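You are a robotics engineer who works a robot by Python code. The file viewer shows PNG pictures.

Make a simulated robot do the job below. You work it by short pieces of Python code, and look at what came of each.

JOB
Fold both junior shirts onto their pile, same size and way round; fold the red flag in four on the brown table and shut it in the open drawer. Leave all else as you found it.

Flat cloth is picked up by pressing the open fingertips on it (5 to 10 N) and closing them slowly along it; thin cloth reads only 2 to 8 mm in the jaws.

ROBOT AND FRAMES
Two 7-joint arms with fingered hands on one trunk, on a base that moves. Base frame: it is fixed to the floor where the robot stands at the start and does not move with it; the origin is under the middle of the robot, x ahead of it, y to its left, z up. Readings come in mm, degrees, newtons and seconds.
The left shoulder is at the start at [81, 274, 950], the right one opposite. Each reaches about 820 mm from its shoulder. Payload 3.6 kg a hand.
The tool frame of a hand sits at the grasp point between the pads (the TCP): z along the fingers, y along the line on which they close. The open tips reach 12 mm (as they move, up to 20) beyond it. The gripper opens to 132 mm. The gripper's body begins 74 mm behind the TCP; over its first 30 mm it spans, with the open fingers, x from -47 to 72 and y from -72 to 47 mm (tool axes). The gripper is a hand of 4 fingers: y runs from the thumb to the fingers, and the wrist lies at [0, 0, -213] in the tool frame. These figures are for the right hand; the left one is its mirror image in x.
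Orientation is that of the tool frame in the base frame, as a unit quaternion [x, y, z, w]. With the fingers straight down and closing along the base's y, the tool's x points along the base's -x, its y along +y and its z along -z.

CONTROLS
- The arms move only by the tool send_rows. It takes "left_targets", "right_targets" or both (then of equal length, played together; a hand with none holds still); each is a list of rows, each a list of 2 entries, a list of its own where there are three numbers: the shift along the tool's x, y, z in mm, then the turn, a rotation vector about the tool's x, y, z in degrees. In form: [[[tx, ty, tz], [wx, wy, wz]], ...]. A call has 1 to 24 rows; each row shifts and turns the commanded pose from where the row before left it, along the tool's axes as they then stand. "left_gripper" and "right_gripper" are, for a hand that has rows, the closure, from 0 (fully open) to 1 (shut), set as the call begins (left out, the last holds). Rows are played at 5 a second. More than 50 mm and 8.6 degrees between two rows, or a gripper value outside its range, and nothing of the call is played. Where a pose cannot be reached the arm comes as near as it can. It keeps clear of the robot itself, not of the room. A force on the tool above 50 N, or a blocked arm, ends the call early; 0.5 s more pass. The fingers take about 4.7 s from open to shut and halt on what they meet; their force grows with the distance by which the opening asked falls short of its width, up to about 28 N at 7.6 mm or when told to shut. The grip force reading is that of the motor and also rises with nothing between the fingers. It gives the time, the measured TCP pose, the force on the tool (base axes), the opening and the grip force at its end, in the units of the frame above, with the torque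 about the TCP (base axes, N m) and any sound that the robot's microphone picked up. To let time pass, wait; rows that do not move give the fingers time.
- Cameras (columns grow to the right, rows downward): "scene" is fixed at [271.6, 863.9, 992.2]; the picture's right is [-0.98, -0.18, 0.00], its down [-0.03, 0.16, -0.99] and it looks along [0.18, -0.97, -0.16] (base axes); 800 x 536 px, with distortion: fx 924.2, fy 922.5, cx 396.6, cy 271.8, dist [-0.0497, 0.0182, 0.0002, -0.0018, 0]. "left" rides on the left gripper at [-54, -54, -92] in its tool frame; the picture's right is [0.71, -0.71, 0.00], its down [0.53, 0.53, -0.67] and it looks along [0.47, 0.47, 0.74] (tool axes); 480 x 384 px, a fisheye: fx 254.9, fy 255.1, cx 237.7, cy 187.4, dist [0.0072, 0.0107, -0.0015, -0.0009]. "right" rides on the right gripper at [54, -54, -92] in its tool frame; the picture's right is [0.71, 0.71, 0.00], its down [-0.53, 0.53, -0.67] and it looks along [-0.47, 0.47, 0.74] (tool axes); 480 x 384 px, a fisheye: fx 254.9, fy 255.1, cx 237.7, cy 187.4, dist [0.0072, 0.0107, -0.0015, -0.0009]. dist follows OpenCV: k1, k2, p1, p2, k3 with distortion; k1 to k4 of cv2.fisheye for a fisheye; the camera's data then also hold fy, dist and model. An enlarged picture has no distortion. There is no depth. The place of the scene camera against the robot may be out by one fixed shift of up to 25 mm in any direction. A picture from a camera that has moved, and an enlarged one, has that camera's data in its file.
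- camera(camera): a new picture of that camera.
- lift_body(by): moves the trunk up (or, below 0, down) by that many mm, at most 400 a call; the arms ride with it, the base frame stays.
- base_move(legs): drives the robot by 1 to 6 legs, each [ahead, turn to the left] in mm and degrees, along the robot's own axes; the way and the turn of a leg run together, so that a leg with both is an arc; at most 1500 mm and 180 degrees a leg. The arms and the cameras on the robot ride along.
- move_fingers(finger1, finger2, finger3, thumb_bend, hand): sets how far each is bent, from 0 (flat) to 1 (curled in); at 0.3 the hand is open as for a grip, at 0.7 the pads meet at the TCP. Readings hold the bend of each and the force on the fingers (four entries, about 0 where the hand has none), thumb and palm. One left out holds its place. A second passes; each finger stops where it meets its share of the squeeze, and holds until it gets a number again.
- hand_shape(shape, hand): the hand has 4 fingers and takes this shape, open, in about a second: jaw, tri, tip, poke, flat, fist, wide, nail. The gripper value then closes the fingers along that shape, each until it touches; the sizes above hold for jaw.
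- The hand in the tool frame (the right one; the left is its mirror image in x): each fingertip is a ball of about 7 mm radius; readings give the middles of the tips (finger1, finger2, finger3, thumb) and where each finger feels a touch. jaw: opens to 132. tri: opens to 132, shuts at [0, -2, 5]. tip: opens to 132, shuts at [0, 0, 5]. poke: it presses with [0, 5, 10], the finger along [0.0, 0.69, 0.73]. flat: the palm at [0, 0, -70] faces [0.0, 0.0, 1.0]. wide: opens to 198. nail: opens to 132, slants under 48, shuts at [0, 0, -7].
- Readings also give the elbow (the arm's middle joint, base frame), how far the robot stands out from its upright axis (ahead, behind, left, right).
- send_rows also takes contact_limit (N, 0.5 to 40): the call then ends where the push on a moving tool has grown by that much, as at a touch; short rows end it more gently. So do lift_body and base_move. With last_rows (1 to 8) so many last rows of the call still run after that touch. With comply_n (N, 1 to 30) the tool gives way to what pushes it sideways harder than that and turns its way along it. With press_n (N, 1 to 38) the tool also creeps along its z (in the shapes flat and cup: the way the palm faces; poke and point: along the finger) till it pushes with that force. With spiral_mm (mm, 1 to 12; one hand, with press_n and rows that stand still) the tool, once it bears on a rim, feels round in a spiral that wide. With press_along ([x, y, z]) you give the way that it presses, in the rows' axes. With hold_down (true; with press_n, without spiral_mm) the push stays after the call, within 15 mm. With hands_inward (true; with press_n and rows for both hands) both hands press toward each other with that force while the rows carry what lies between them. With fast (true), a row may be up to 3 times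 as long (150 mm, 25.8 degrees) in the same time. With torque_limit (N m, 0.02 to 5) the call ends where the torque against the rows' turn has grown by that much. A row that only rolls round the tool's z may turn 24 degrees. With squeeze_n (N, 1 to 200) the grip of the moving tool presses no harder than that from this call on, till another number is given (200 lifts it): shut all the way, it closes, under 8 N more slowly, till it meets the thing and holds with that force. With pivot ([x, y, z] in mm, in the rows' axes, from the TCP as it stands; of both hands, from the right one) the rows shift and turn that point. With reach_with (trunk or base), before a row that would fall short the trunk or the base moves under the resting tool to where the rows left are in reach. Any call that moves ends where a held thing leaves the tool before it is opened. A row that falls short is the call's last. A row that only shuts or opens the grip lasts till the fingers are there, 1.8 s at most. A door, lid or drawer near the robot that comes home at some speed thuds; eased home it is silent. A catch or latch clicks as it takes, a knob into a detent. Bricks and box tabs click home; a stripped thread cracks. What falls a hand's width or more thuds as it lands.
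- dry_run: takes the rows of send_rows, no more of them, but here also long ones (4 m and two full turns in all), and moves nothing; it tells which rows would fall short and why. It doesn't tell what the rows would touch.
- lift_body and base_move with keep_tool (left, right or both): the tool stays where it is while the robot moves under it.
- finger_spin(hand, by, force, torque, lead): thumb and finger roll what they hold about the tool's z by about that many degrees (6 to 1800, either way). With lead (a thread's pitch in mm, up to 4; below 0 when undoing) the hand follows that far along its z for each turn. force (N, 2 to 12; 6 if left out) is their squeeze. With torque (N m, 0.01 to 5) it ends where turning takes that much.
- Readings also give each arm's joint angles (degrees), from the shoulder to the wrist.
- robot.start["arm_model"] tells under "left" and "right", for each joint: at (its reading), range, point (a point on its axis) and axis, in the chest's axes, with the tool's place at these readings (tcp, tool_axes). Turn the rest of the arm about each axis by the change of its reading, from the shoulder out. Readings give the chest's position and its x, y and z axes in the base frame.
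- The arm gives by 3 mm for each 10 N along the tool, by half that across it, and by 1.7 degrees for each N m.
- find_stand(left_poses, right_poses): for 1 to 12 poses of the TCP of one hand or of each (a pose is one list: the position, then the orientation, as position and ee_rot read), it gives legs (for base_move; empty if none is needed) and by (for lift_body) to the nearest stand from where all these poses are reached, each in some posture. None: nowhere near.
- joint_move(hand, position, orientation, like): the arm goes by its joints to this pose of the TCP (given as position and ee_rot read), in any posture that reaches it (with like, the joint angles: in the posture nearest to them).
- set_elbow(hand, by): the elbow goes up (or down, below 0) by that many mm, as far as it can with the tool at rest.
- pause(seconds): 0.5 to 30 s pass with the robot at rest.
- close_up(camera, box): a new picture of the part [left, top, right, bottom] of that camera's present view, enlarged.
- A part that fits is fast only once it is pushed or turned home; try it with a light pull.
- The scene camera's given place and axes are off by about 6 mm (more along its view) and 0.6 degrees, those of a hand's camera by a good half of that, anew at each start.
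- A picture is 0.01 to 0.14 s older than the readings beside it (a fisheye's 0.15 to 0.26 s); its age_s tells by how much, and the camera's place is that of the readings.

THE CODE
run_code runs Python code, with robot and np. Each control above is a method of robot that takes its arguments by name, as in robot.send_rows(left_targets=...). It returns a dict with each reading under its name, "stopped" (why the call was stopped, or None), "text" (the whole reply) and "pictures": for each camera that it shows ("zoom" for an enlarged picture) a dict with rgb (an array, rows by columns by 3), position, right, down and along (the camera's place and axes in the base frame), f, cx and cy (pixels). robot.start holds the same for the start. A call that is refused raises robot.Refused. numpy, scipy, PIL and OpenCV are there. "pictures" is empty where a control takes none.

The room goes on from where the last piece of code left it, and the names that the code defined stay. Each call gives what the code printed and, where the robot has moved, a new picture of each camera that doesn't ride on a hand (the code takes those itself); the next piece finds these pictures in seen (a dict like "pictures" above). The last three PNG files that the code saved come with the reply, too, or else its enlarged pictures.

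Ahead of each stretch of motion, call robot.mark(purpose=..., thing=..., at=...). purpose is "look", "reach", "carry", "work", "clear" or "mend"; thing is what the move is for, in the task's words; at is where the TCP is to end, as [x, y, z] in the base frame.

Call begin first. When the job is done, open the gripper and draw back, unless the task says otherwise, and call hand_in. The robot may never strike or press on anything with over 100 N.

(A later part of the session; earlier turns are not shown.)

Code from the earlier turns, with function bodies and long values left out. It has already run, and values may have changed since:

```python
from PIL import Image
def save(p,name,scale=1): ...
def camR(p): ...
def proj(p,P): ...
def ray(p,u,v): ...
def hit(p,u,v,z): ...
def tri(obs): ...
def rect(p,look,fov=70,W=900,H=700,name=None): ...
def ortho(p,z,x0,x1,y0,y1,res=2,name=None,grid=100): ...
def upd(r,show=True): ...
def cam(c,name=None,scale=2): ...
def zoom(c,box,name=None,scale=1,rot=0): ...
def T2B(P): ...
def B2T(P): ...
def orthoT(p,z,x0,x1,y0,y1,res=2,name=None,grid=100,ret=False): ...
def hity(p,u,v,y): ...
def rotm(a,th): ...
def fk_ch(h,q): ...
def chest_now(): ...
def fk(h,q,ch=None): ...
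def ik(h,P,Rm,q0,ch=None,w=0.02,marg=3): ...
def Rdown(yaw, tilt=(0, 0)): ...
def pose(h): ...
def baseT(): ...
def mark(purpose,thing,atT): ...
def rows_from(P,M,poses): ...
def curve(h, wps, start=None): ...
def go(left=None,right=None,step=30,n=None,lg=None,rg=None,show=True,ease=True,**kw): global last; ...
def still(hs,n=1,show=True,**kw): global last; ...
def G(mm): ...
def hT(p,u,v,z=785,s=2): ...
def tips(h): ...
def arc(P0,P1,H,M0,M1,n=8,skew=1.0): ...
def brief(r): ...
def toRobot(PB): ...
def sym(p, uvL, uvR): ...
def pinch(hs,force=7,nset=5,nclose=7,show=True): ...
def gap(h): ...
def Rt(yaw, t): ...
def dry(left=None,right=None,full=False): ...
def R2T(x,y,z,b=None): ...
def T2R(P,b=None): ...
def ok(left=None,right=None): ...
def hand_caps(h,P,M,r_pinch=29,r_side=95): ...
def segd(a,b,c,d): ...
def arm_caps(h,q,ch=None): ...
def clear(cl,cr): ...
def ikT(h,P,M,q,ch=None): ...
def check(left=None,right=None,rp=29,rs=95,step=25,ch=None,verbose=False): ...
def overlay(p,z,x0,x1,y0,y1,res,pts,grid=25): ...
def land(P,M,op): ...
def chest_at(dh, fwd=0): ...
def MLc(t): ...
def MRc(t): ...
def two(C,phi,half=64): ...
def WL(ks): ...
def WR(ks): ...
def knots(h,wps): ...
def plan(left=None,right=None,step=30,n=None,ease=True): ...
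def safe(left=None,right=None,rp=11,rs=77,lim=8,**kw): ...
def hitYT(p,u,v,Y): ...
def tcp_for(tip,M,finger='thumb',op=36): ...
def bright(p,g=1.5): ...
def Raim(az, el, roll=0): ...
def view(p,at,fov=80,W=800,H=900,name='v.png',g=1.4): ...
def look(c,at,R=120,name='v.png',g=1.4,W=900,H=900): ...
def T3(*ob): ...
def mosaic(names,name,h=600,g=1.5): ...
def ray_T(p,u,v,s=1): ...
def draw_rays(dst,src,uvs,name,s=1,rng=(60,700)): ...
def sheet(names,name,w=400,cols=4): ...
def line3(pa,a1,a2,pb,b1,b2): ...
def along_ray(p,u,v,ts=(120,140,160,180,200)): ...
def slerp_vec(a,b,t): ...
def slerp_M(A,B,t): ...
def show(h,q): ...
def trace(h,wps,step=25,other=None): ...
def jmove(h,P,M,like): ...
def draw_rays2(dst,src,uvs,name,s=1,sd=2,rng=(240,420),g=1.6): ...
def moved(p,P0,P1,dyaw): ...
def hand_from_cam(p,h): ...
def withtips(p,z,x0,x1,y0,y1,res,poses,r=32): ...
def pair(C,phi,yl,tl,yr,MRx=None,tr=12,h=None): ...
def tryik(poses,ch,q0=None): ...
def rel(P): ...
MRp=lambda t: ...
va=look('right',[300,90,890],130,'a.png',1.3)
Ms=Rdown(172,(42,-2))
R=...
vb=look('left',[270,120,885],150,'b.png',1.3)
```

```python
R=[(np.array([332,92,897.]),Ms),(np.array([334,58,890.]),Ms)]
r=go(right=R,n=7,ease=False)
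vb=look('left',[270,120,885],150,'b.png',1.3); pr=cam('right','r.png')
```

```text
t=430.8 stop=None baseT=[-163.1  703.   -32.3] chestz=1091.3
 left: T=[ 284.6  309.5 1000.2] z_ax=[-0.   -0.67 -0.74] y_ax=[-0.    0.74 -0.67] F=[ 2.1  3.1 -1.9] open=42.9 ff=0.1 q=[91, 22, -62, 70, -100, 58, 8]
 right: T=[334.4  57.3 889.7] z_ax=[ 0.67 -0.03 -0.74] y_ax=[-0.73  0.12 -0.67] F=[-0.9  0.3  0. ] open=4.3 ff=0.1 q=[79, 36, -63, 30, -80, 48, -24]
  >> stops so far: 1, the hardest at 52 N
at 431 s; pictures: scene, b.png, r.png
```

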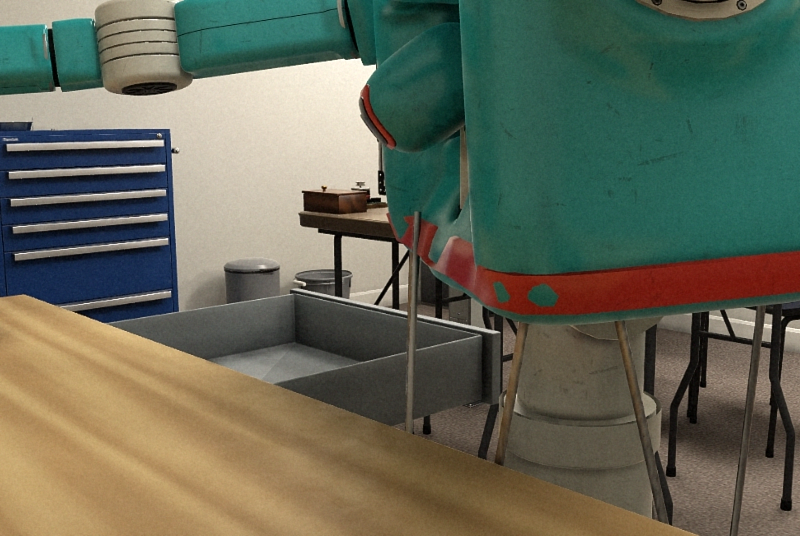

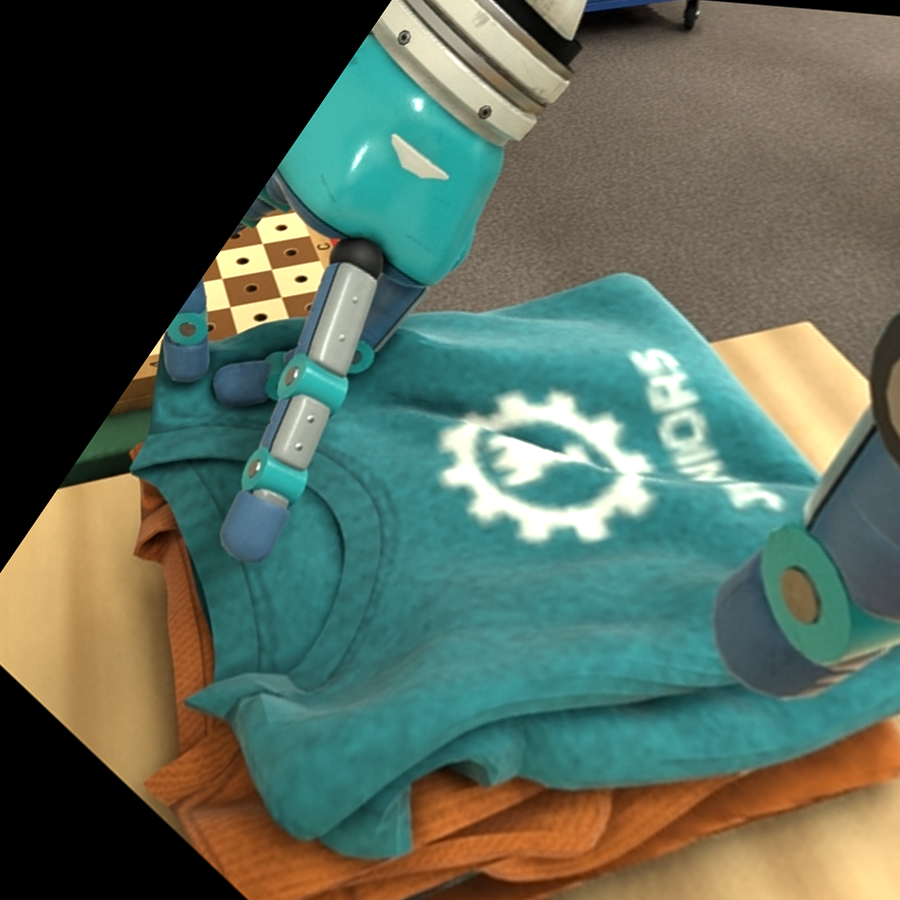

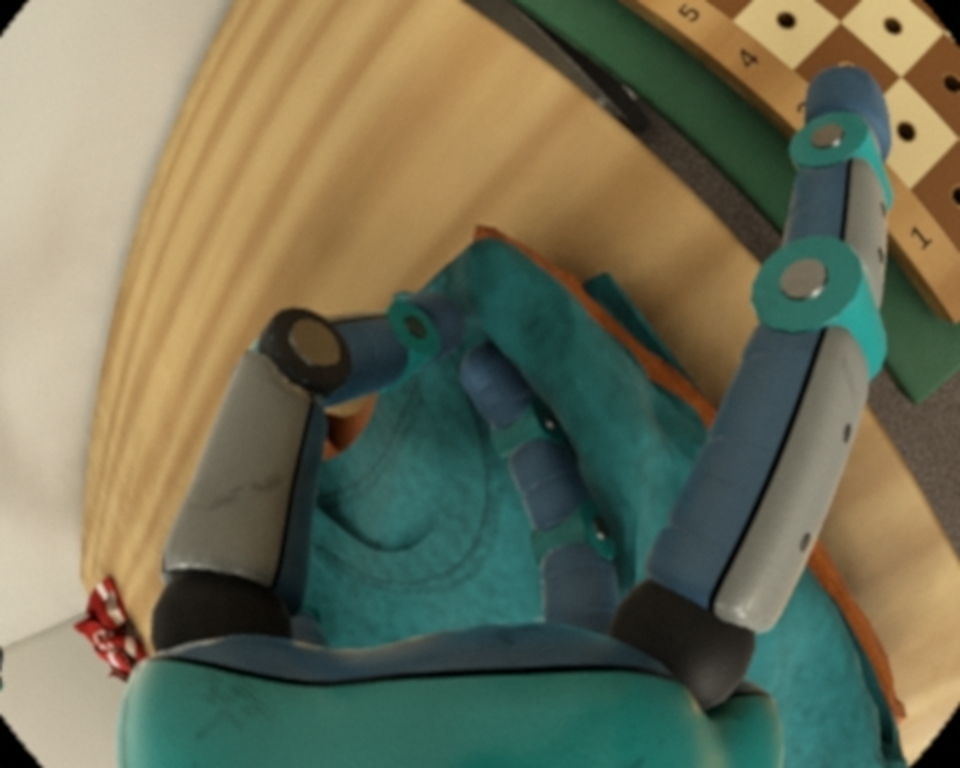

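```python
mark('clear','teal junior shirt',[200,170,1050])
R=[(np.array([326,56,925.]),Ms),(np.array([200,140,1050.]),Rdown(165,(15,0)))]
r=safe(right=R,step=28,rg=G(44))
vb=look('left',[270,120,885],150,'b.png',1.3); pr=cam('right','r.png')
orthoT(pr,878,40,420,-20,300,0.5,'o.png',20);
```

```text
n 8 hands (83.4, 'thumb', 'sideB', 7) arms (183.7, 'sideA', 'fore', 0) ik err 0.0 q end {'left': [91, 22, -62, 70, -100, 58, 8], 'right': [97, 57, -71, 68, -80, 87, 15]}
[6 rows] every row is in reach
t=433.5 stop=None baseT=[-163.1  703.   -32.3] chestz=1091.3
 left: T=[ 284.8  309.4 1000. ] z_ax=[-0.01 -0.67 -0.74] y_ax=[-0.    0.74 -0.67] F=[ 2.1  3.  -1.9] open=42.9 ff=0.0 q=[91, 22, -62, 70, -100, 58, 8]
 right: T=[ 200.4  140.6 1050.5] z_ax=[ 0.26 -0.   -0.97] y_ax=[-0.93  0.26 -0.25] F=[-0.4  0.1 -0.2] open=43.8 ff=0.0 q=[97, 58, -71, 68, -80, 88, 16]
  >> stops so far: 1, the hardest at 52 N
at 434 s; pictures: scene, b.png, r.png, o.png
```

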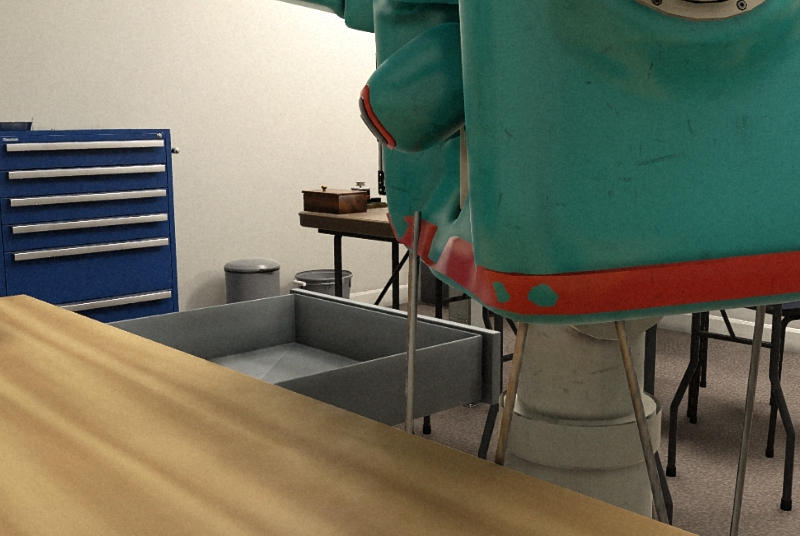

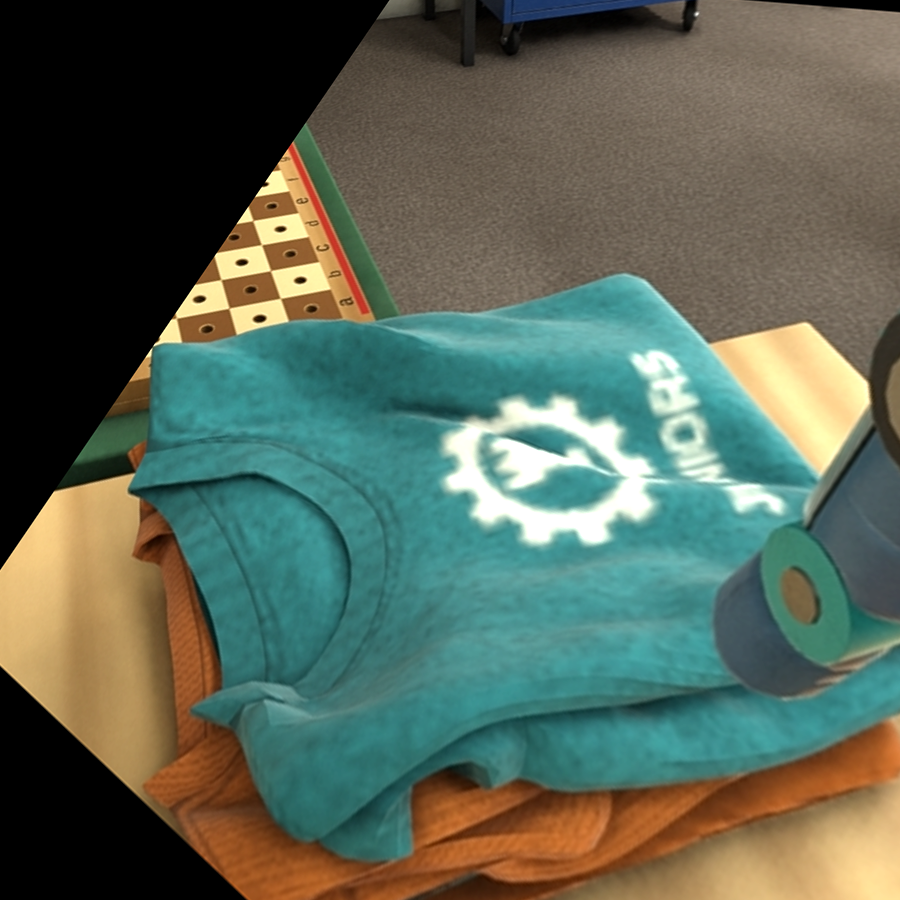

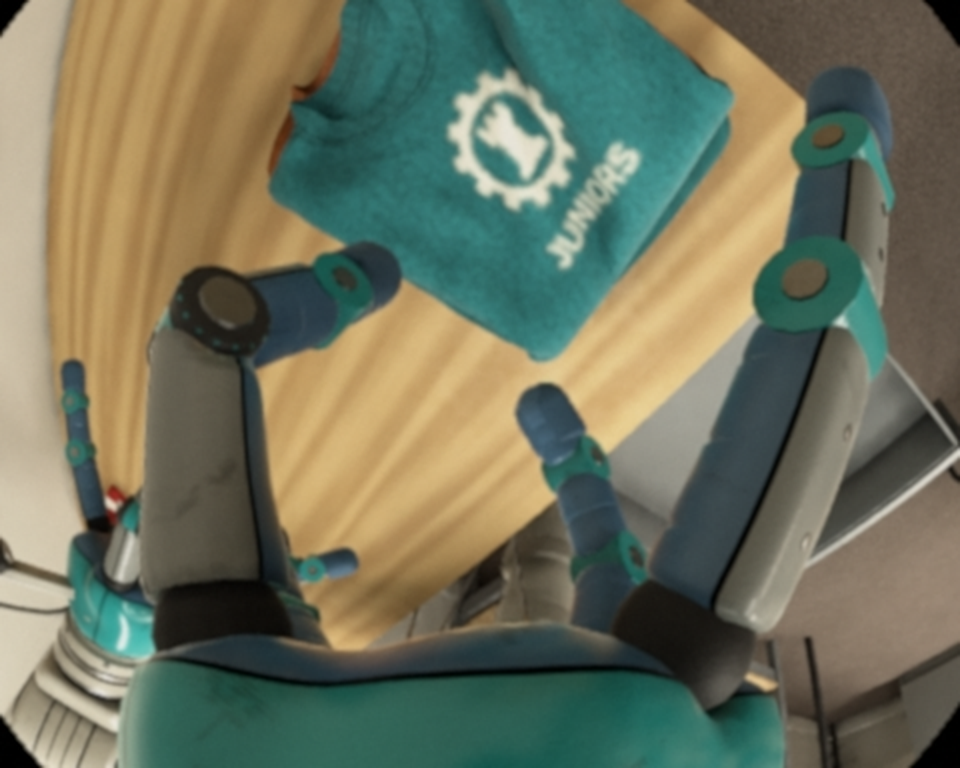

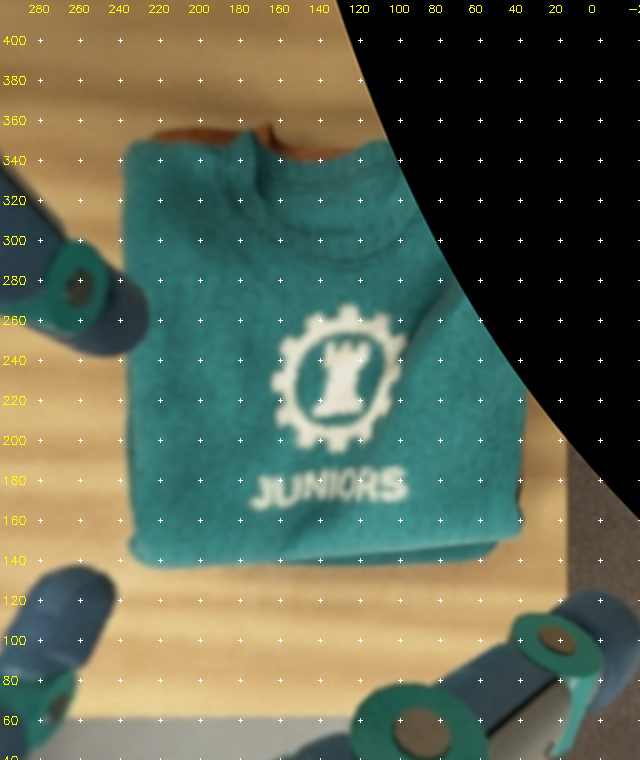

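```python
ch,b=chest_at(34,-35); print(b)
mark('reach','red flag',[450,1050,1000])
r=upd(robot.base_move(legs=[[-35,34]]))
pl=cam('left','l.png'); pr=cam('right','r.png')
```

```text
[-202.87  690.2     1.7 ]
t=436.2 stop=None baseT=[-196.1  677.2    2. ] chestz=1091.1
 left: T=[ 393.1  608.7 1000.1] z_ax=[ 0.38 -0.55 -0.74] y_ax=[-0.42  0.61 -0.67] F=[ 0.   3.6 -1.8] open=42.9 ff=0.0 q=[91, 23, -62, 71, -100, 58, 9]
 right: T=[ 419.2  421.7 1050.9] z_ax=[ 0.21  0.14 -0.97] y_ax=[-0.92 -0.31 -0.25] F=[-0.7 -0.2 -0.4] open=43.8 ff=0.0 q=[97, 57, -71, 68, -80, 88, 16]
  >> stops so far: 1, the hardest at 52 N
at 436 s; pictures: scene, l.png, r.png
```

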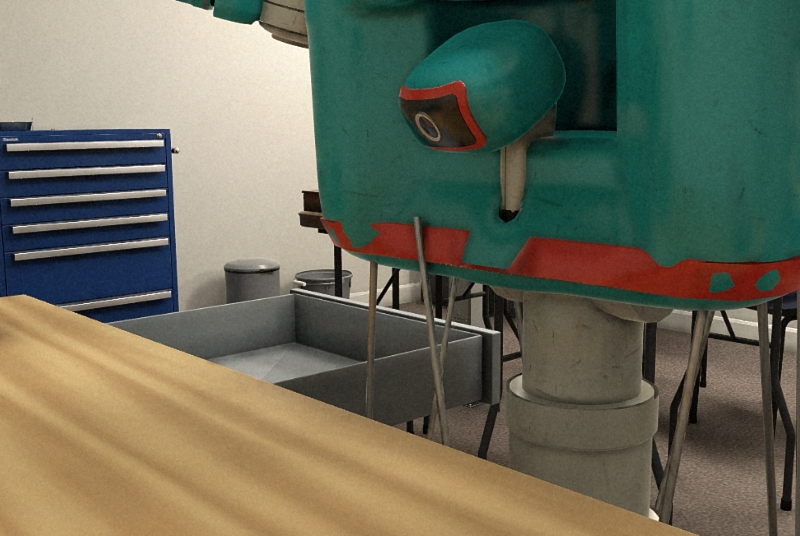

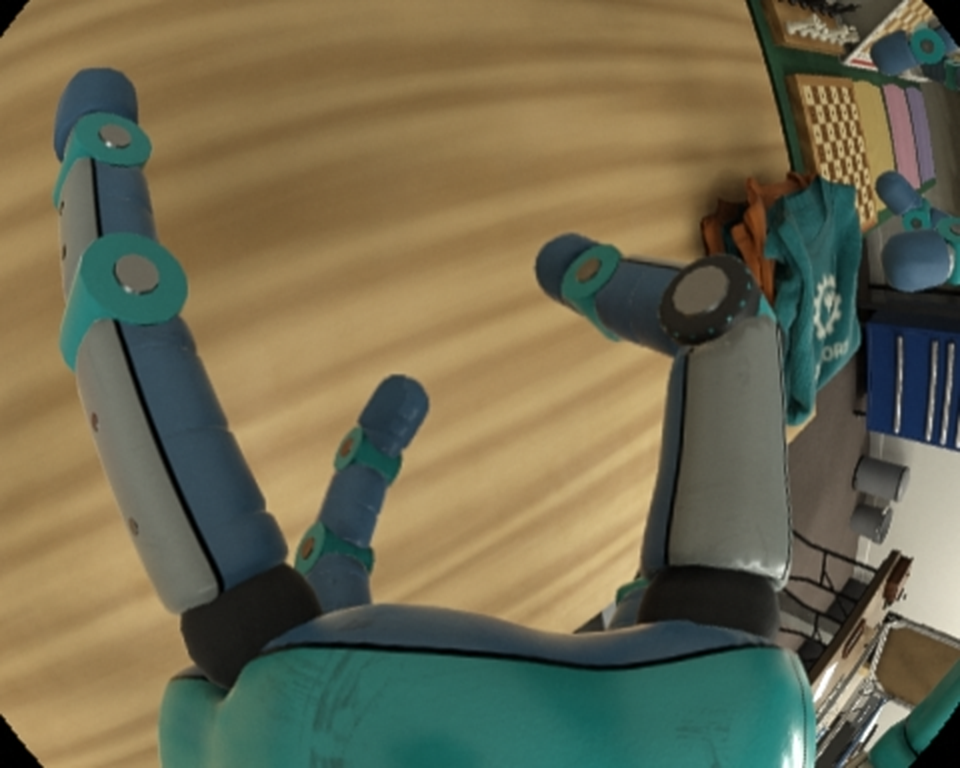

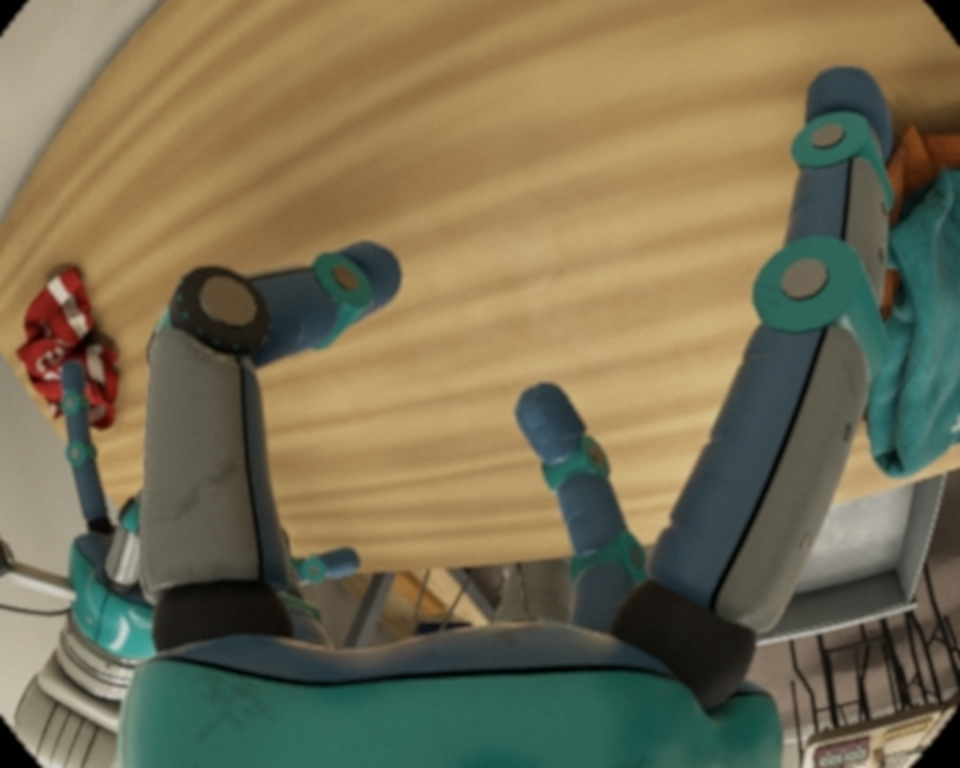

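```python
L=[(np.array([390,930,1010.]),Rdown(165,(28,12)))]
r=safe(left=L,step=35)
f1=cam('left','l.png'); v1=look('left',[510,1100,800],190,'a.png',1.2)
```

```text
n 11 hands (100.3, 'sideA', 'sideB', 0) arms (224.8, 'fore', 'sideB', 0) ik err 0.0 q end {'left': [93, 53, -71, 92, -110, 89, 41], 'right': [97, 57, -71, 68, -80, 88, 16]}
[8 rows] every row is in reach
t=438.6 stop=None baseT=[-196.1  677.2    2. ] chestz=1091.1
 left: T=[ 390.4  930.2 1010.5] z_ax=[ 0.47  0.2  -0.86] y_ax=[-0.87  0.3  -0.4 ] F=[-0.2  2.5  1.2] open=42.9 ff=0.1 q=[93, 53, -71, 92, -110, 89, 41]
 right: T=[ 419.3  421.4 1051. ] z_ax=[ 0.21  0.14 -0.97] y_ax=[-0.92 -0.31 -0.25] F=[-0.6 -0.2 -0.2] open=43.8 ff=0.1 q=[97, 57, -71, 68, -80, 88, 16]
  >> stops so far: 1, the hardest at 52 N
at 439 s; pictures: scene, l.png, a.png
```

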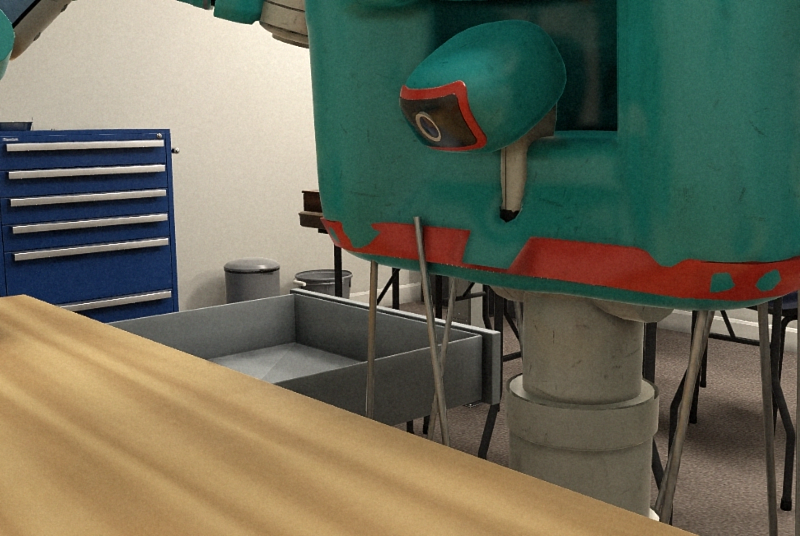

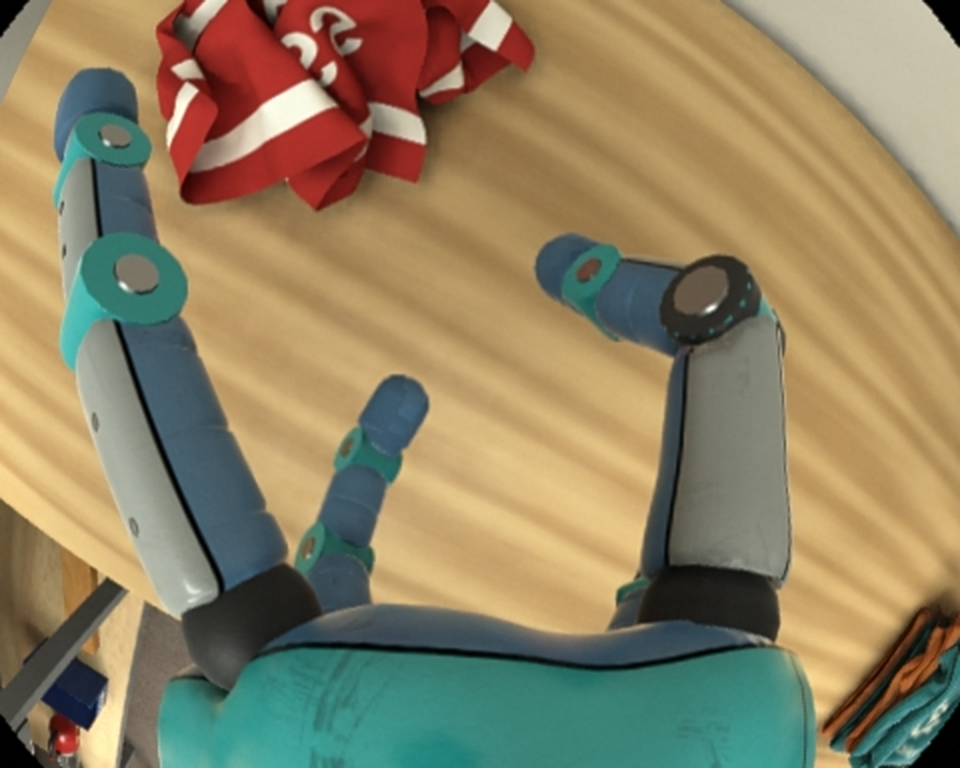

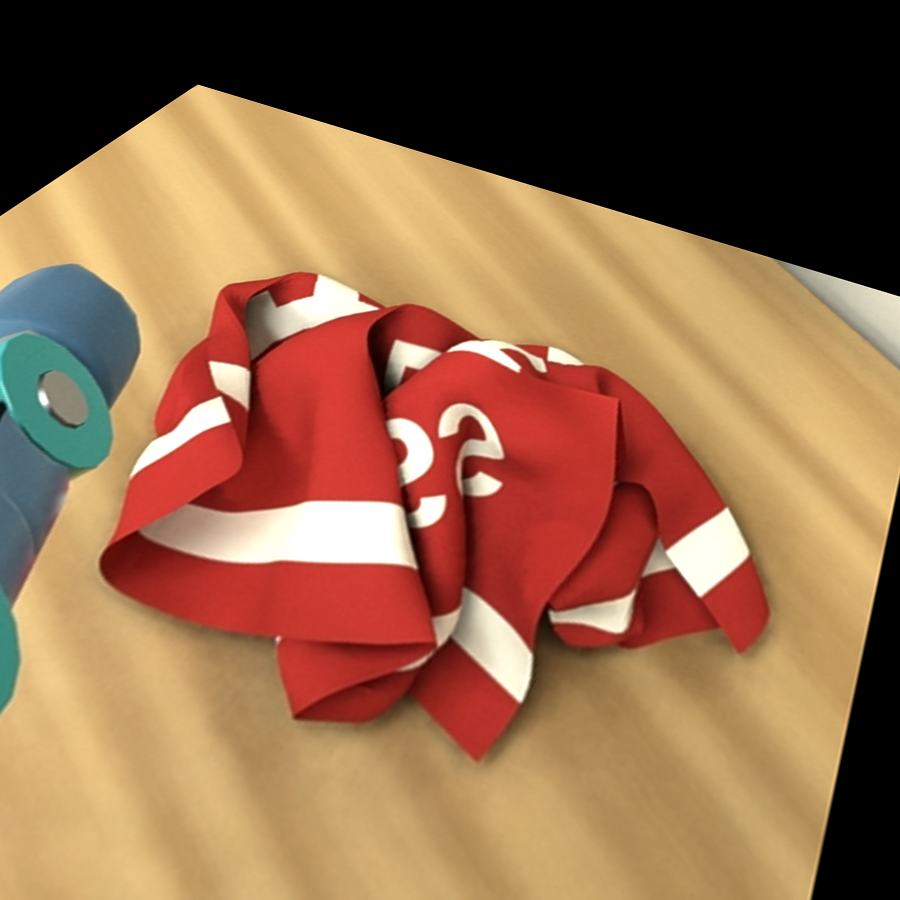

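```python
print(hT(v1,478,762,790,1),hT(v1,740,653,790,1),hT(v1,100,565,800,1),hT(v1,295,718,790,1))
L=[(np.array([455,1035,975.]),Rdown(170,(30,12)))]
r=safe(left=L,step=30)
f2=cam('left','l.png'); v2=look('left',[510,1100,800],190,'a.png',1.2); orthoT(f2,800,330,700,920,1290,0.45,'o.png',20);
```

```text
[447.9 991.5 790. ] [554.5 967.3 790. ] [ 367.  1134.9  800. ] [ 400.9 1042.8  790. ]
n 5 hands (364.2, 'sideA', 'sideB', 0) arms (387.5, 'fore', 'sideB', 0) ik err 0.0 q end {'left': [86, 57, -71, 76, -112, 75, 29], 'right': [97, 57, -71, 68, -80, 88, 16]}
[3 rows] every row is in reach
t=440.0 stop=None baseT=[-196.1  677.2    2. ] chestz=1091.1
 left: T=[ 455.8 1034.   973.7] z_ax=[ 0.49  0.19 -0.85] y_ax=[-0.86  0.22 -0.45] F=[-0.1  2.9  0.9] open=42.9 ff=0.0 q=[86, 57, -70, 76, -112, 76, 28]
 right: T=[ 419.2  421.3 1051. ] z_ax=[ 0.21  0.14 -0.97] y_ax=[-0.92 -0.31 -0.25] F=[-0.6 -0.3 -0.4] open=43.8 ff=0.1 q=[97, 57, -71, 68, -80, 88, 16]
  >> stops so far: 1, the hardest at 52 N
at 440 s; pictures: scene, l.png, a.png, o.png
```

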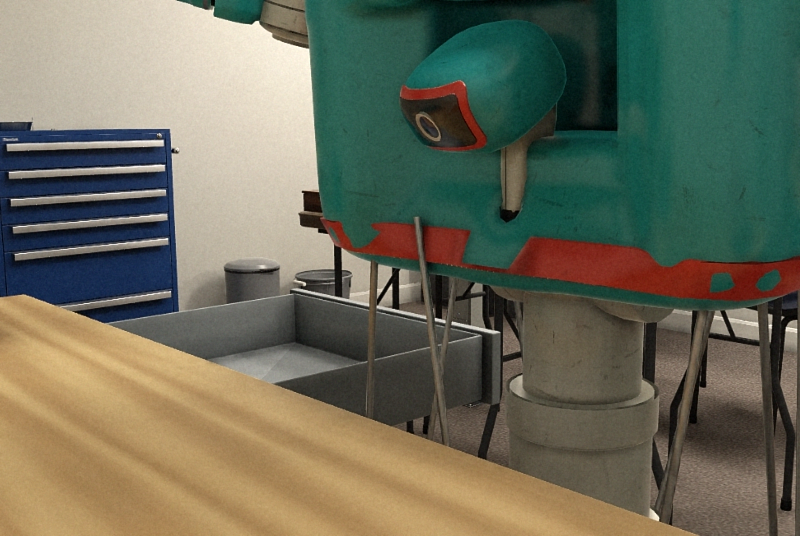

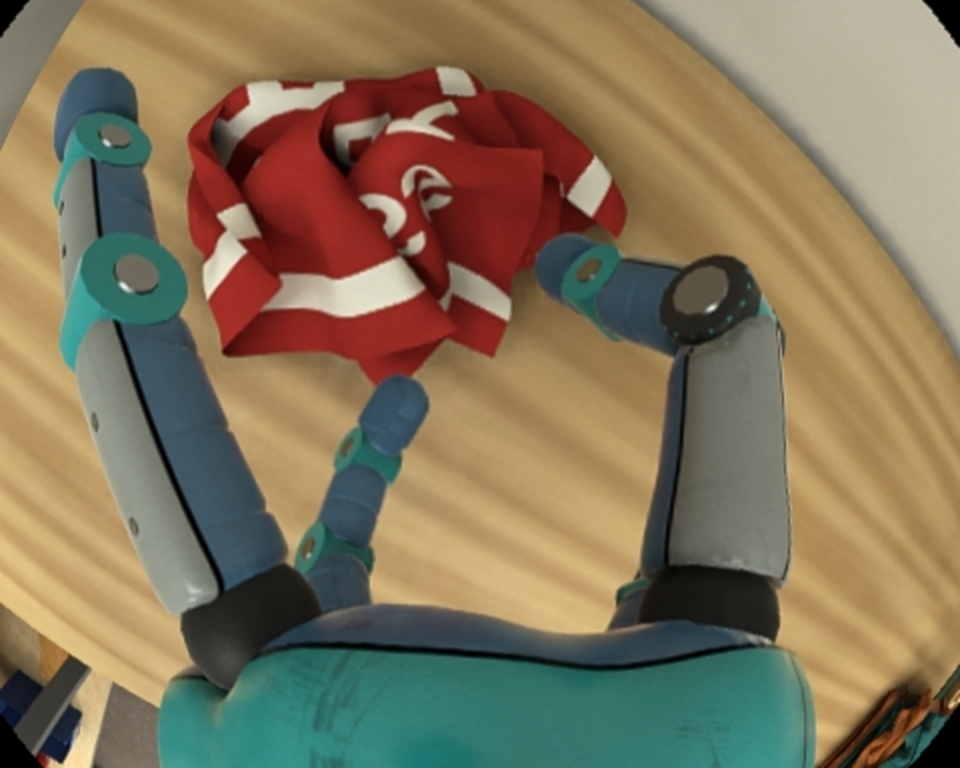

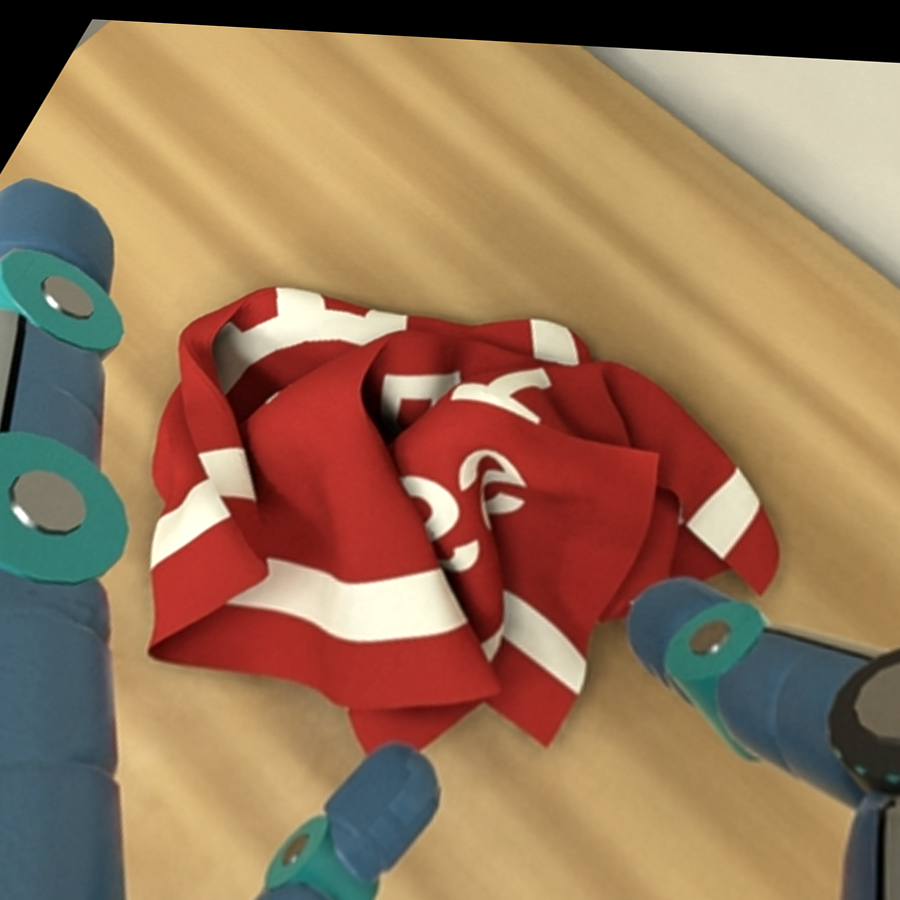

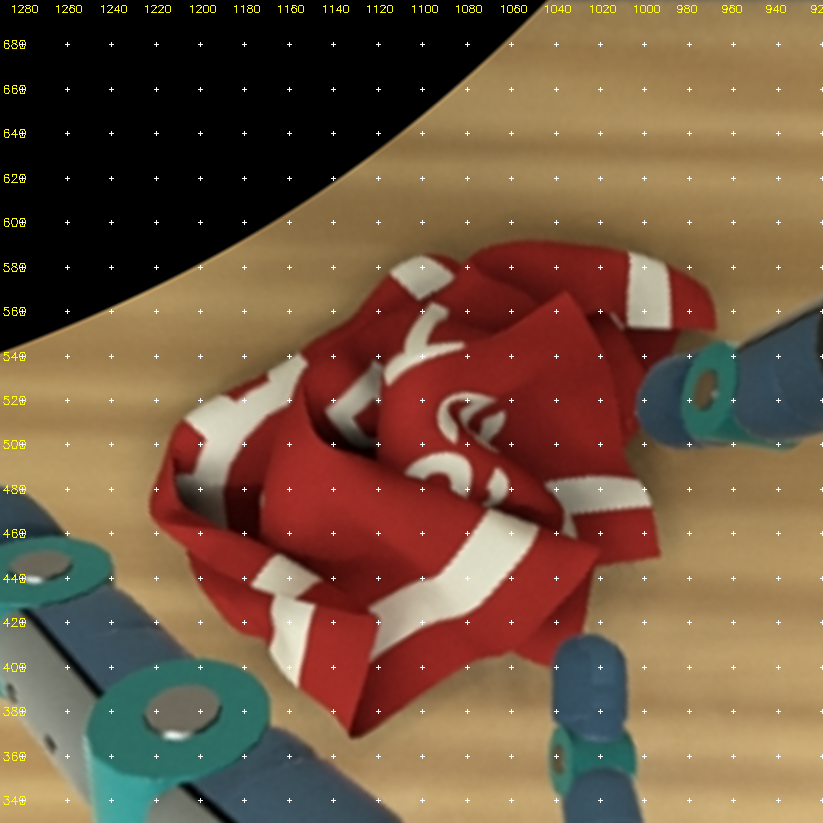

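```python
pts={'A':((478,762),(548,746)),'A stripe lo':((522,703),(579,694)),'A stripe hi':((533,657),(586,660)),'peak':((617,400),(657,453)),
'B':((740,653),(762,595)),'B stripe lo':((703,598),(724,558)),'B stripe hi':((665,551),(686,525)),'Bs far lo':((750,556),(759,506)),'Bs far hi':((727,507),(738,468)),
'C?':((242,470),(267,575)),'C stripe lo':((231,421),(231,516)),'C stripe hi':((223,397),(211,478)),'Lfold':((100,565),(150,652)),'tip':((436,644),(500,692)),
'notch':((650,487),(676,490)),'Lfar':((318,276),(277,288)),'st far':((549,348),(531,321))}
FP={}
for k,(a,b) in pts.items():
    FP[k],e=T3((v1,*a,1),(v2,*b,1)); print(k,FP[k],e)
look('left',[500,1000,800],90,'a.png',1.5); look('left',[440,1150,820],90,'b.png',1.5);
```

```text
A [448.7 990.9 791.1] [1. 1.]
A stripe lo [471.9 997.1 803. ] [0.8 0.8]
A stripe hi [ 482.3 1005.8  815.8] [0.9 0.9]
peak [ 534.9 1042.2  891.5] [0.7 0.7]
B [551.8 966.6 798. ] [0.8 0.8]
B stripe lo [550.2 989.4 808.1] [0.5 0.5]
B stripe hi [ 547.4 1010.2  816.5] [0.6 0.6]
Bs far lo [576.4 991.9 808.4] [0.2 0.2]
Bs far hi [ 577.6 1009.9  819.9] [0.7 0.7]
C? [ 428.8 1107.5  855.9] [0.7 0.7]
C stripe lo [ 434.5 1131.1  851.4] [0.4 0.4]
C stripe hi [ 437.9 1149.4  841.3] [0.6 0.6]
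Lfold [ 368.8 1131.1  804.7] [1.5 1.5]
tip [ 453.  1024.2  835.2] [0.6 0.6]
notch [ 545.4 1025.6  846.7] [0.5 0.5]
Lfar [ 507.2 1197.7  818.7] [1.5 1.5]
st far [ 570.6 1111.1  813.6] [0.9 0.9]
at 440 s; pictures: a.png, b.png
```

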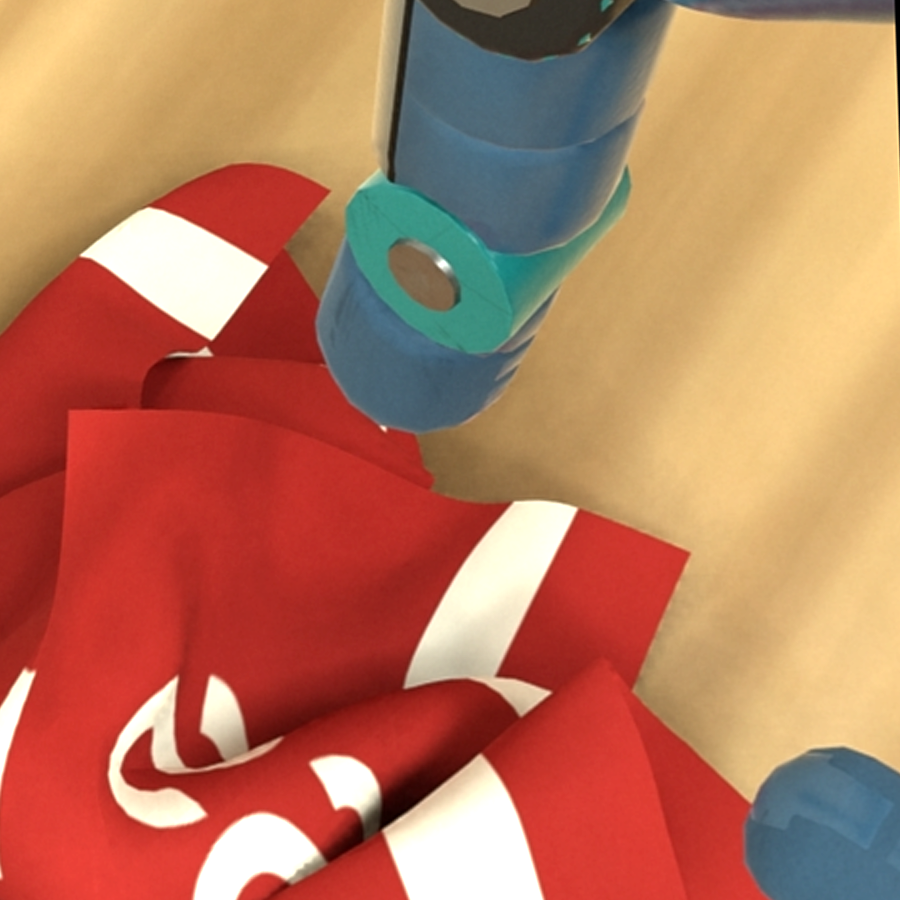

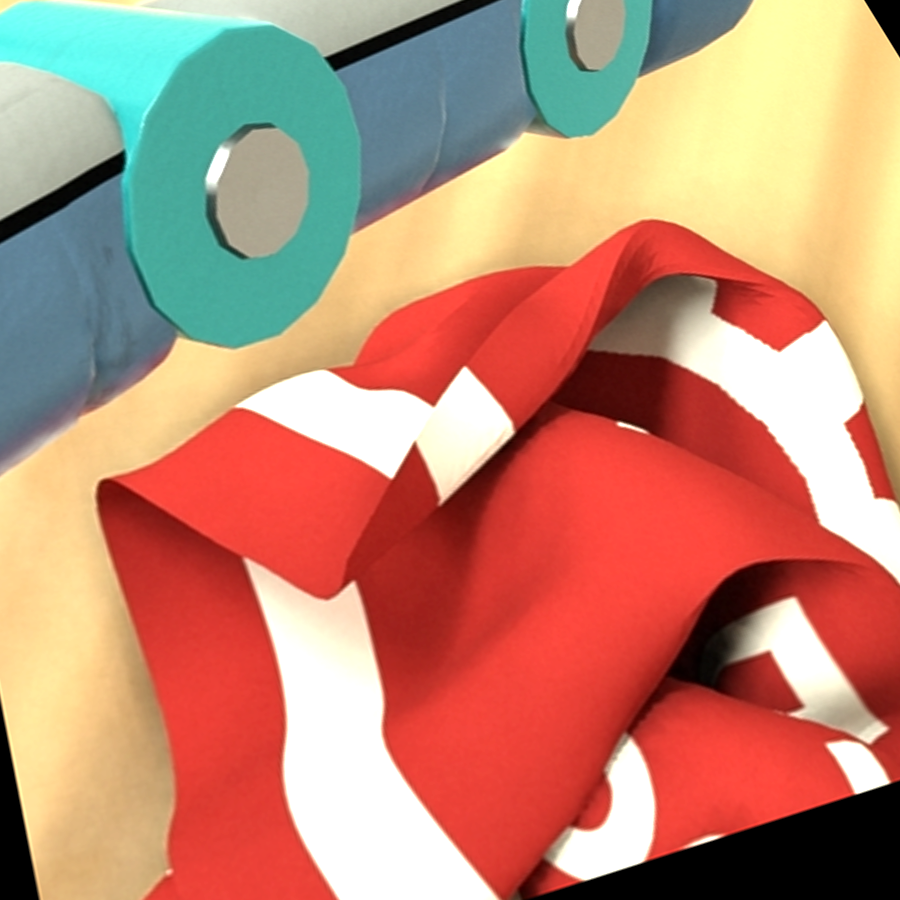

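```python
MA=Rt(232,-20)
A=np.array([448.7,990.9,791.])
u=np.array([np.cos(np.radians(52)),np.sin(np.radians(52)),0])
PA=np.r_[(A+u*13)[:2],805]
Image.fromarray(withtips(f2,805,330,700,920,1290,0.45,[(PA,MA)],29)).save('o.png')
mark('reach','red flag',PA)
L=[(PA-MA[:,2]*75,MA)]
dry(left=L+[(PA,MA)])
r=safe(left=L,step=25,lg=G(44))
f3=cam('left','l.png'); v3=look('left',[465,1005,800],70,'a.png',1.3)
```

```text
[11 rows] every row is in reach
n 11 hands (375.1, 'wrist', 'sideB', 10) arms (376.6, 'fore', 'sideB', 10) ik err 0.0 q end {'left': [82, 38, -69, 58, -114, 87, 86], 'right': [97, 57, -71, 68, -80, 88, 16]}
[9 rows] every row is in reach
t=443.1 stop=None baseT=[-196.1  677.2    2. ] chestz=1091.1
 left: T=[441.5 981.7 876.1] z_ax=[ 0.22  0.27 -0.94] y_ax=[-0.58 -0.74 -0.34] F=[0.1 1.1 1.2] open=44.7 ff=0.1 q=[82, 38, -69, 59, -114, 87, 86]
 right: T=[ 419.2  421.5 1051. ] z_ax=[ 0.21  0.14 -0.97] y_ax=[-0.92 -0.31 -0.25] F=[-0.7 -0.1 -0.3] open=43.8 ff=0.0 q=[97, 57, -71, 68, -80, 88, 16]
  >> stops so far: 1, the hardest at 52 N
at 443 s; pictures: scene, o.png, l.png, a.png
```

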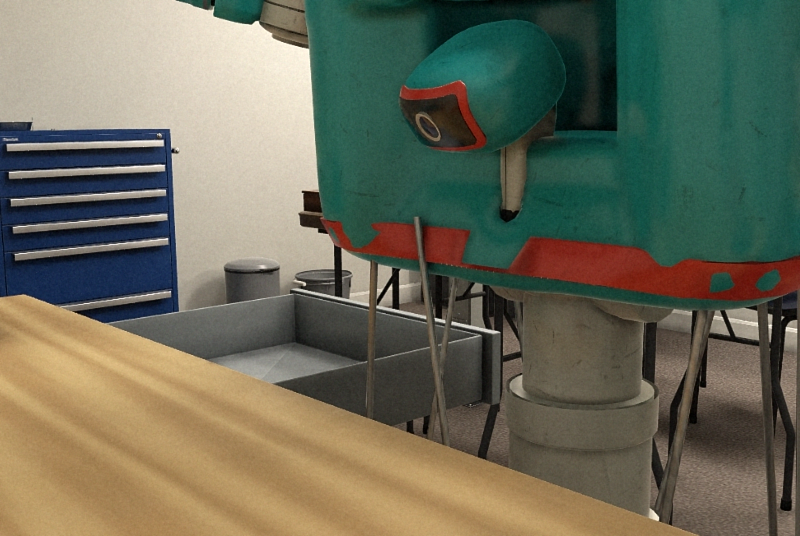

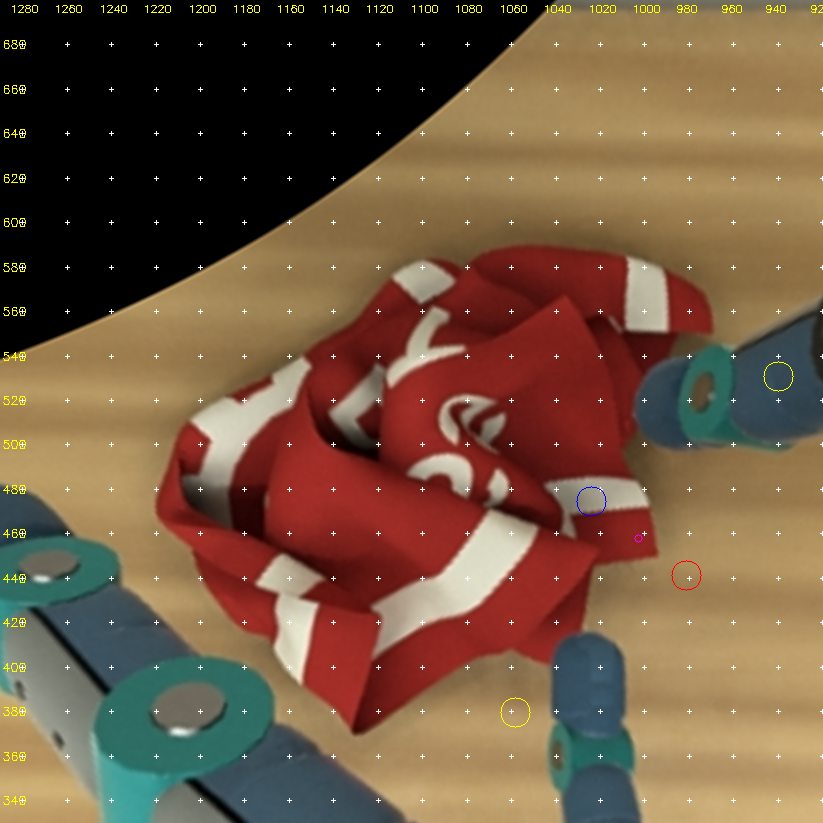

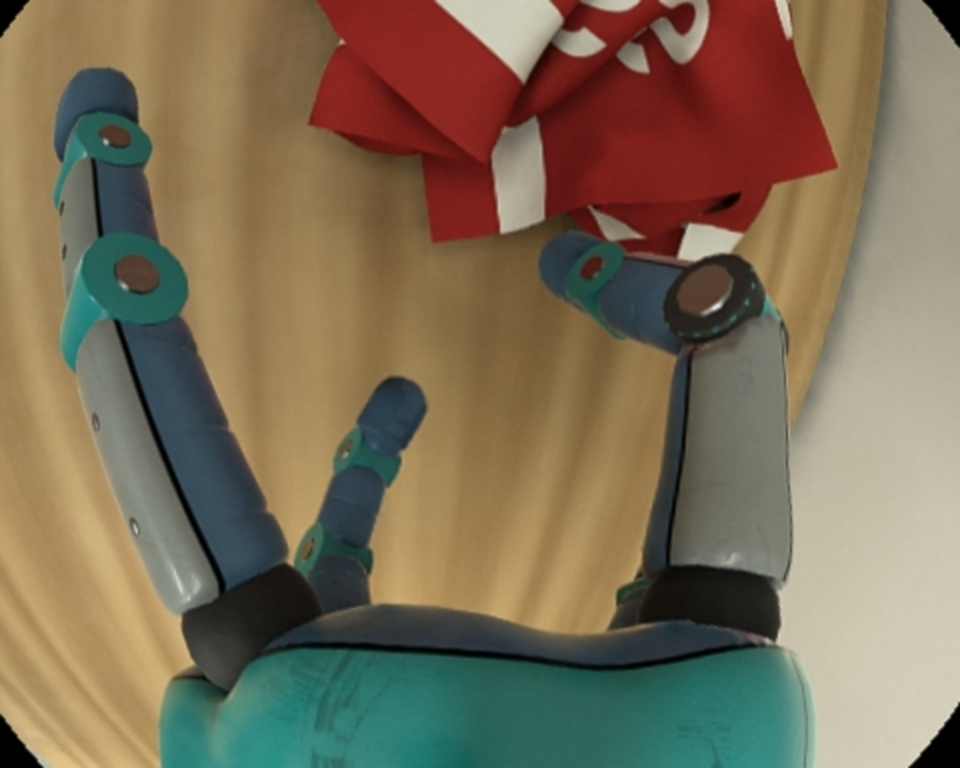

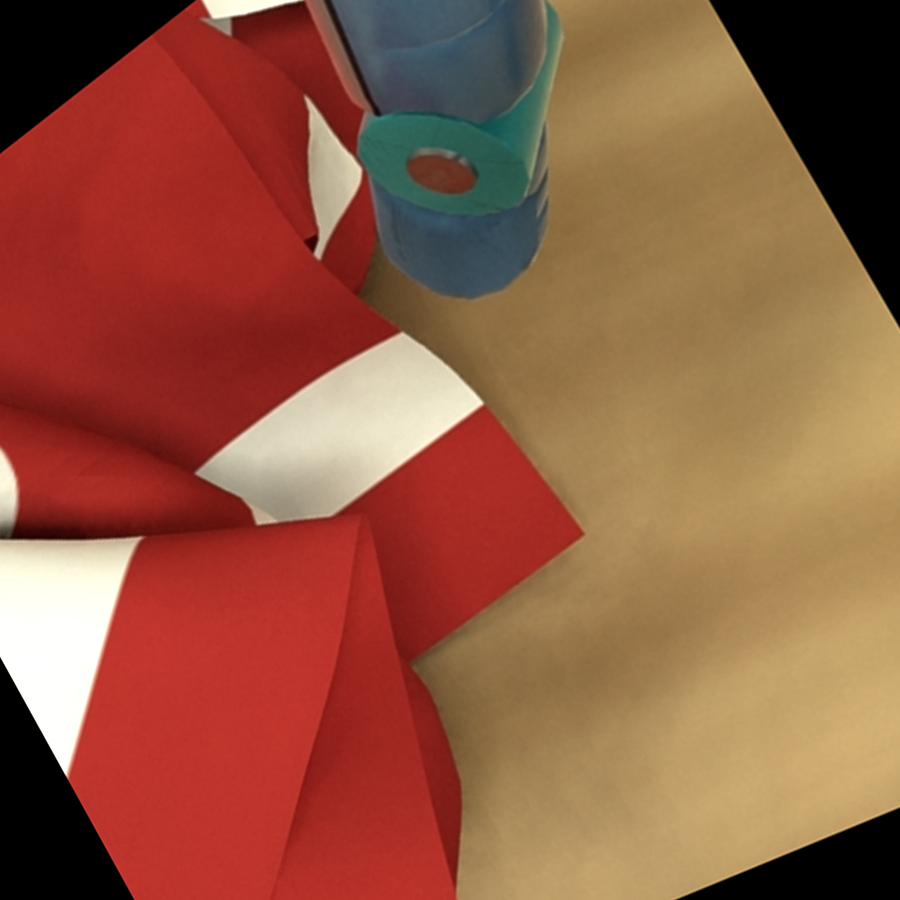

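```python
A3,e=T3((v1,478,762,1),(v2,548,746,1),(v3,584,534,1)); print(A3,e, hT(v3,584,534,791,1))
print(T3((v2,579,694,1),(v3,485,404,1)), T3((v1,412,696,1),(v3,412,664,1)))
MA=Rt(230,-11)
PA=np.r_[(hT(v3,584,534,A3[2],1)+np.array([np.cos(np.radians(45)),np.sin(np.radians(45)),0])*15)[:2],806]
r=go(left=[(PA,MA)],step=16)
f4=cam('left','l.png')
```

```text
[447.9 990.5 788.9] [1.1 1.7 1.8] [445.7 990.5 791. ]
(array([473. , 994.3, 789.4]), array([0.4, 0.4])) (array([ 439.8, 1024.2,  792.2]), array([1.2, 1.2]))
t=444.7 stop=None baseT=[-196.1  677.2    2. ] chestz=1091.1
 left: T=[ 456.1 1001.1  805.1] z_ax=[ 0.12  0.15 -0.98] y_ax=[-0.63 -0.75 -0.19] F=[-0.6  1.1  0.6] open=44.7 ff=0.1 q=[79, 29, -67, 32, -108, 79, 67]
 right: T=[ 419.   421.4 1051.2] z_ax=[ 0.21  0.14 -0.97] y_ax=[-0.92 -0.31 -0.25] F=[-0.9 -0.1 -0.4] open=43.8 ff=0.1 q=[97, 57, -71, 68, -80, 88, 16]
  >> stops so far: 1, the hardest at 52 N
at 445 s; pictures: scene, l.png
```

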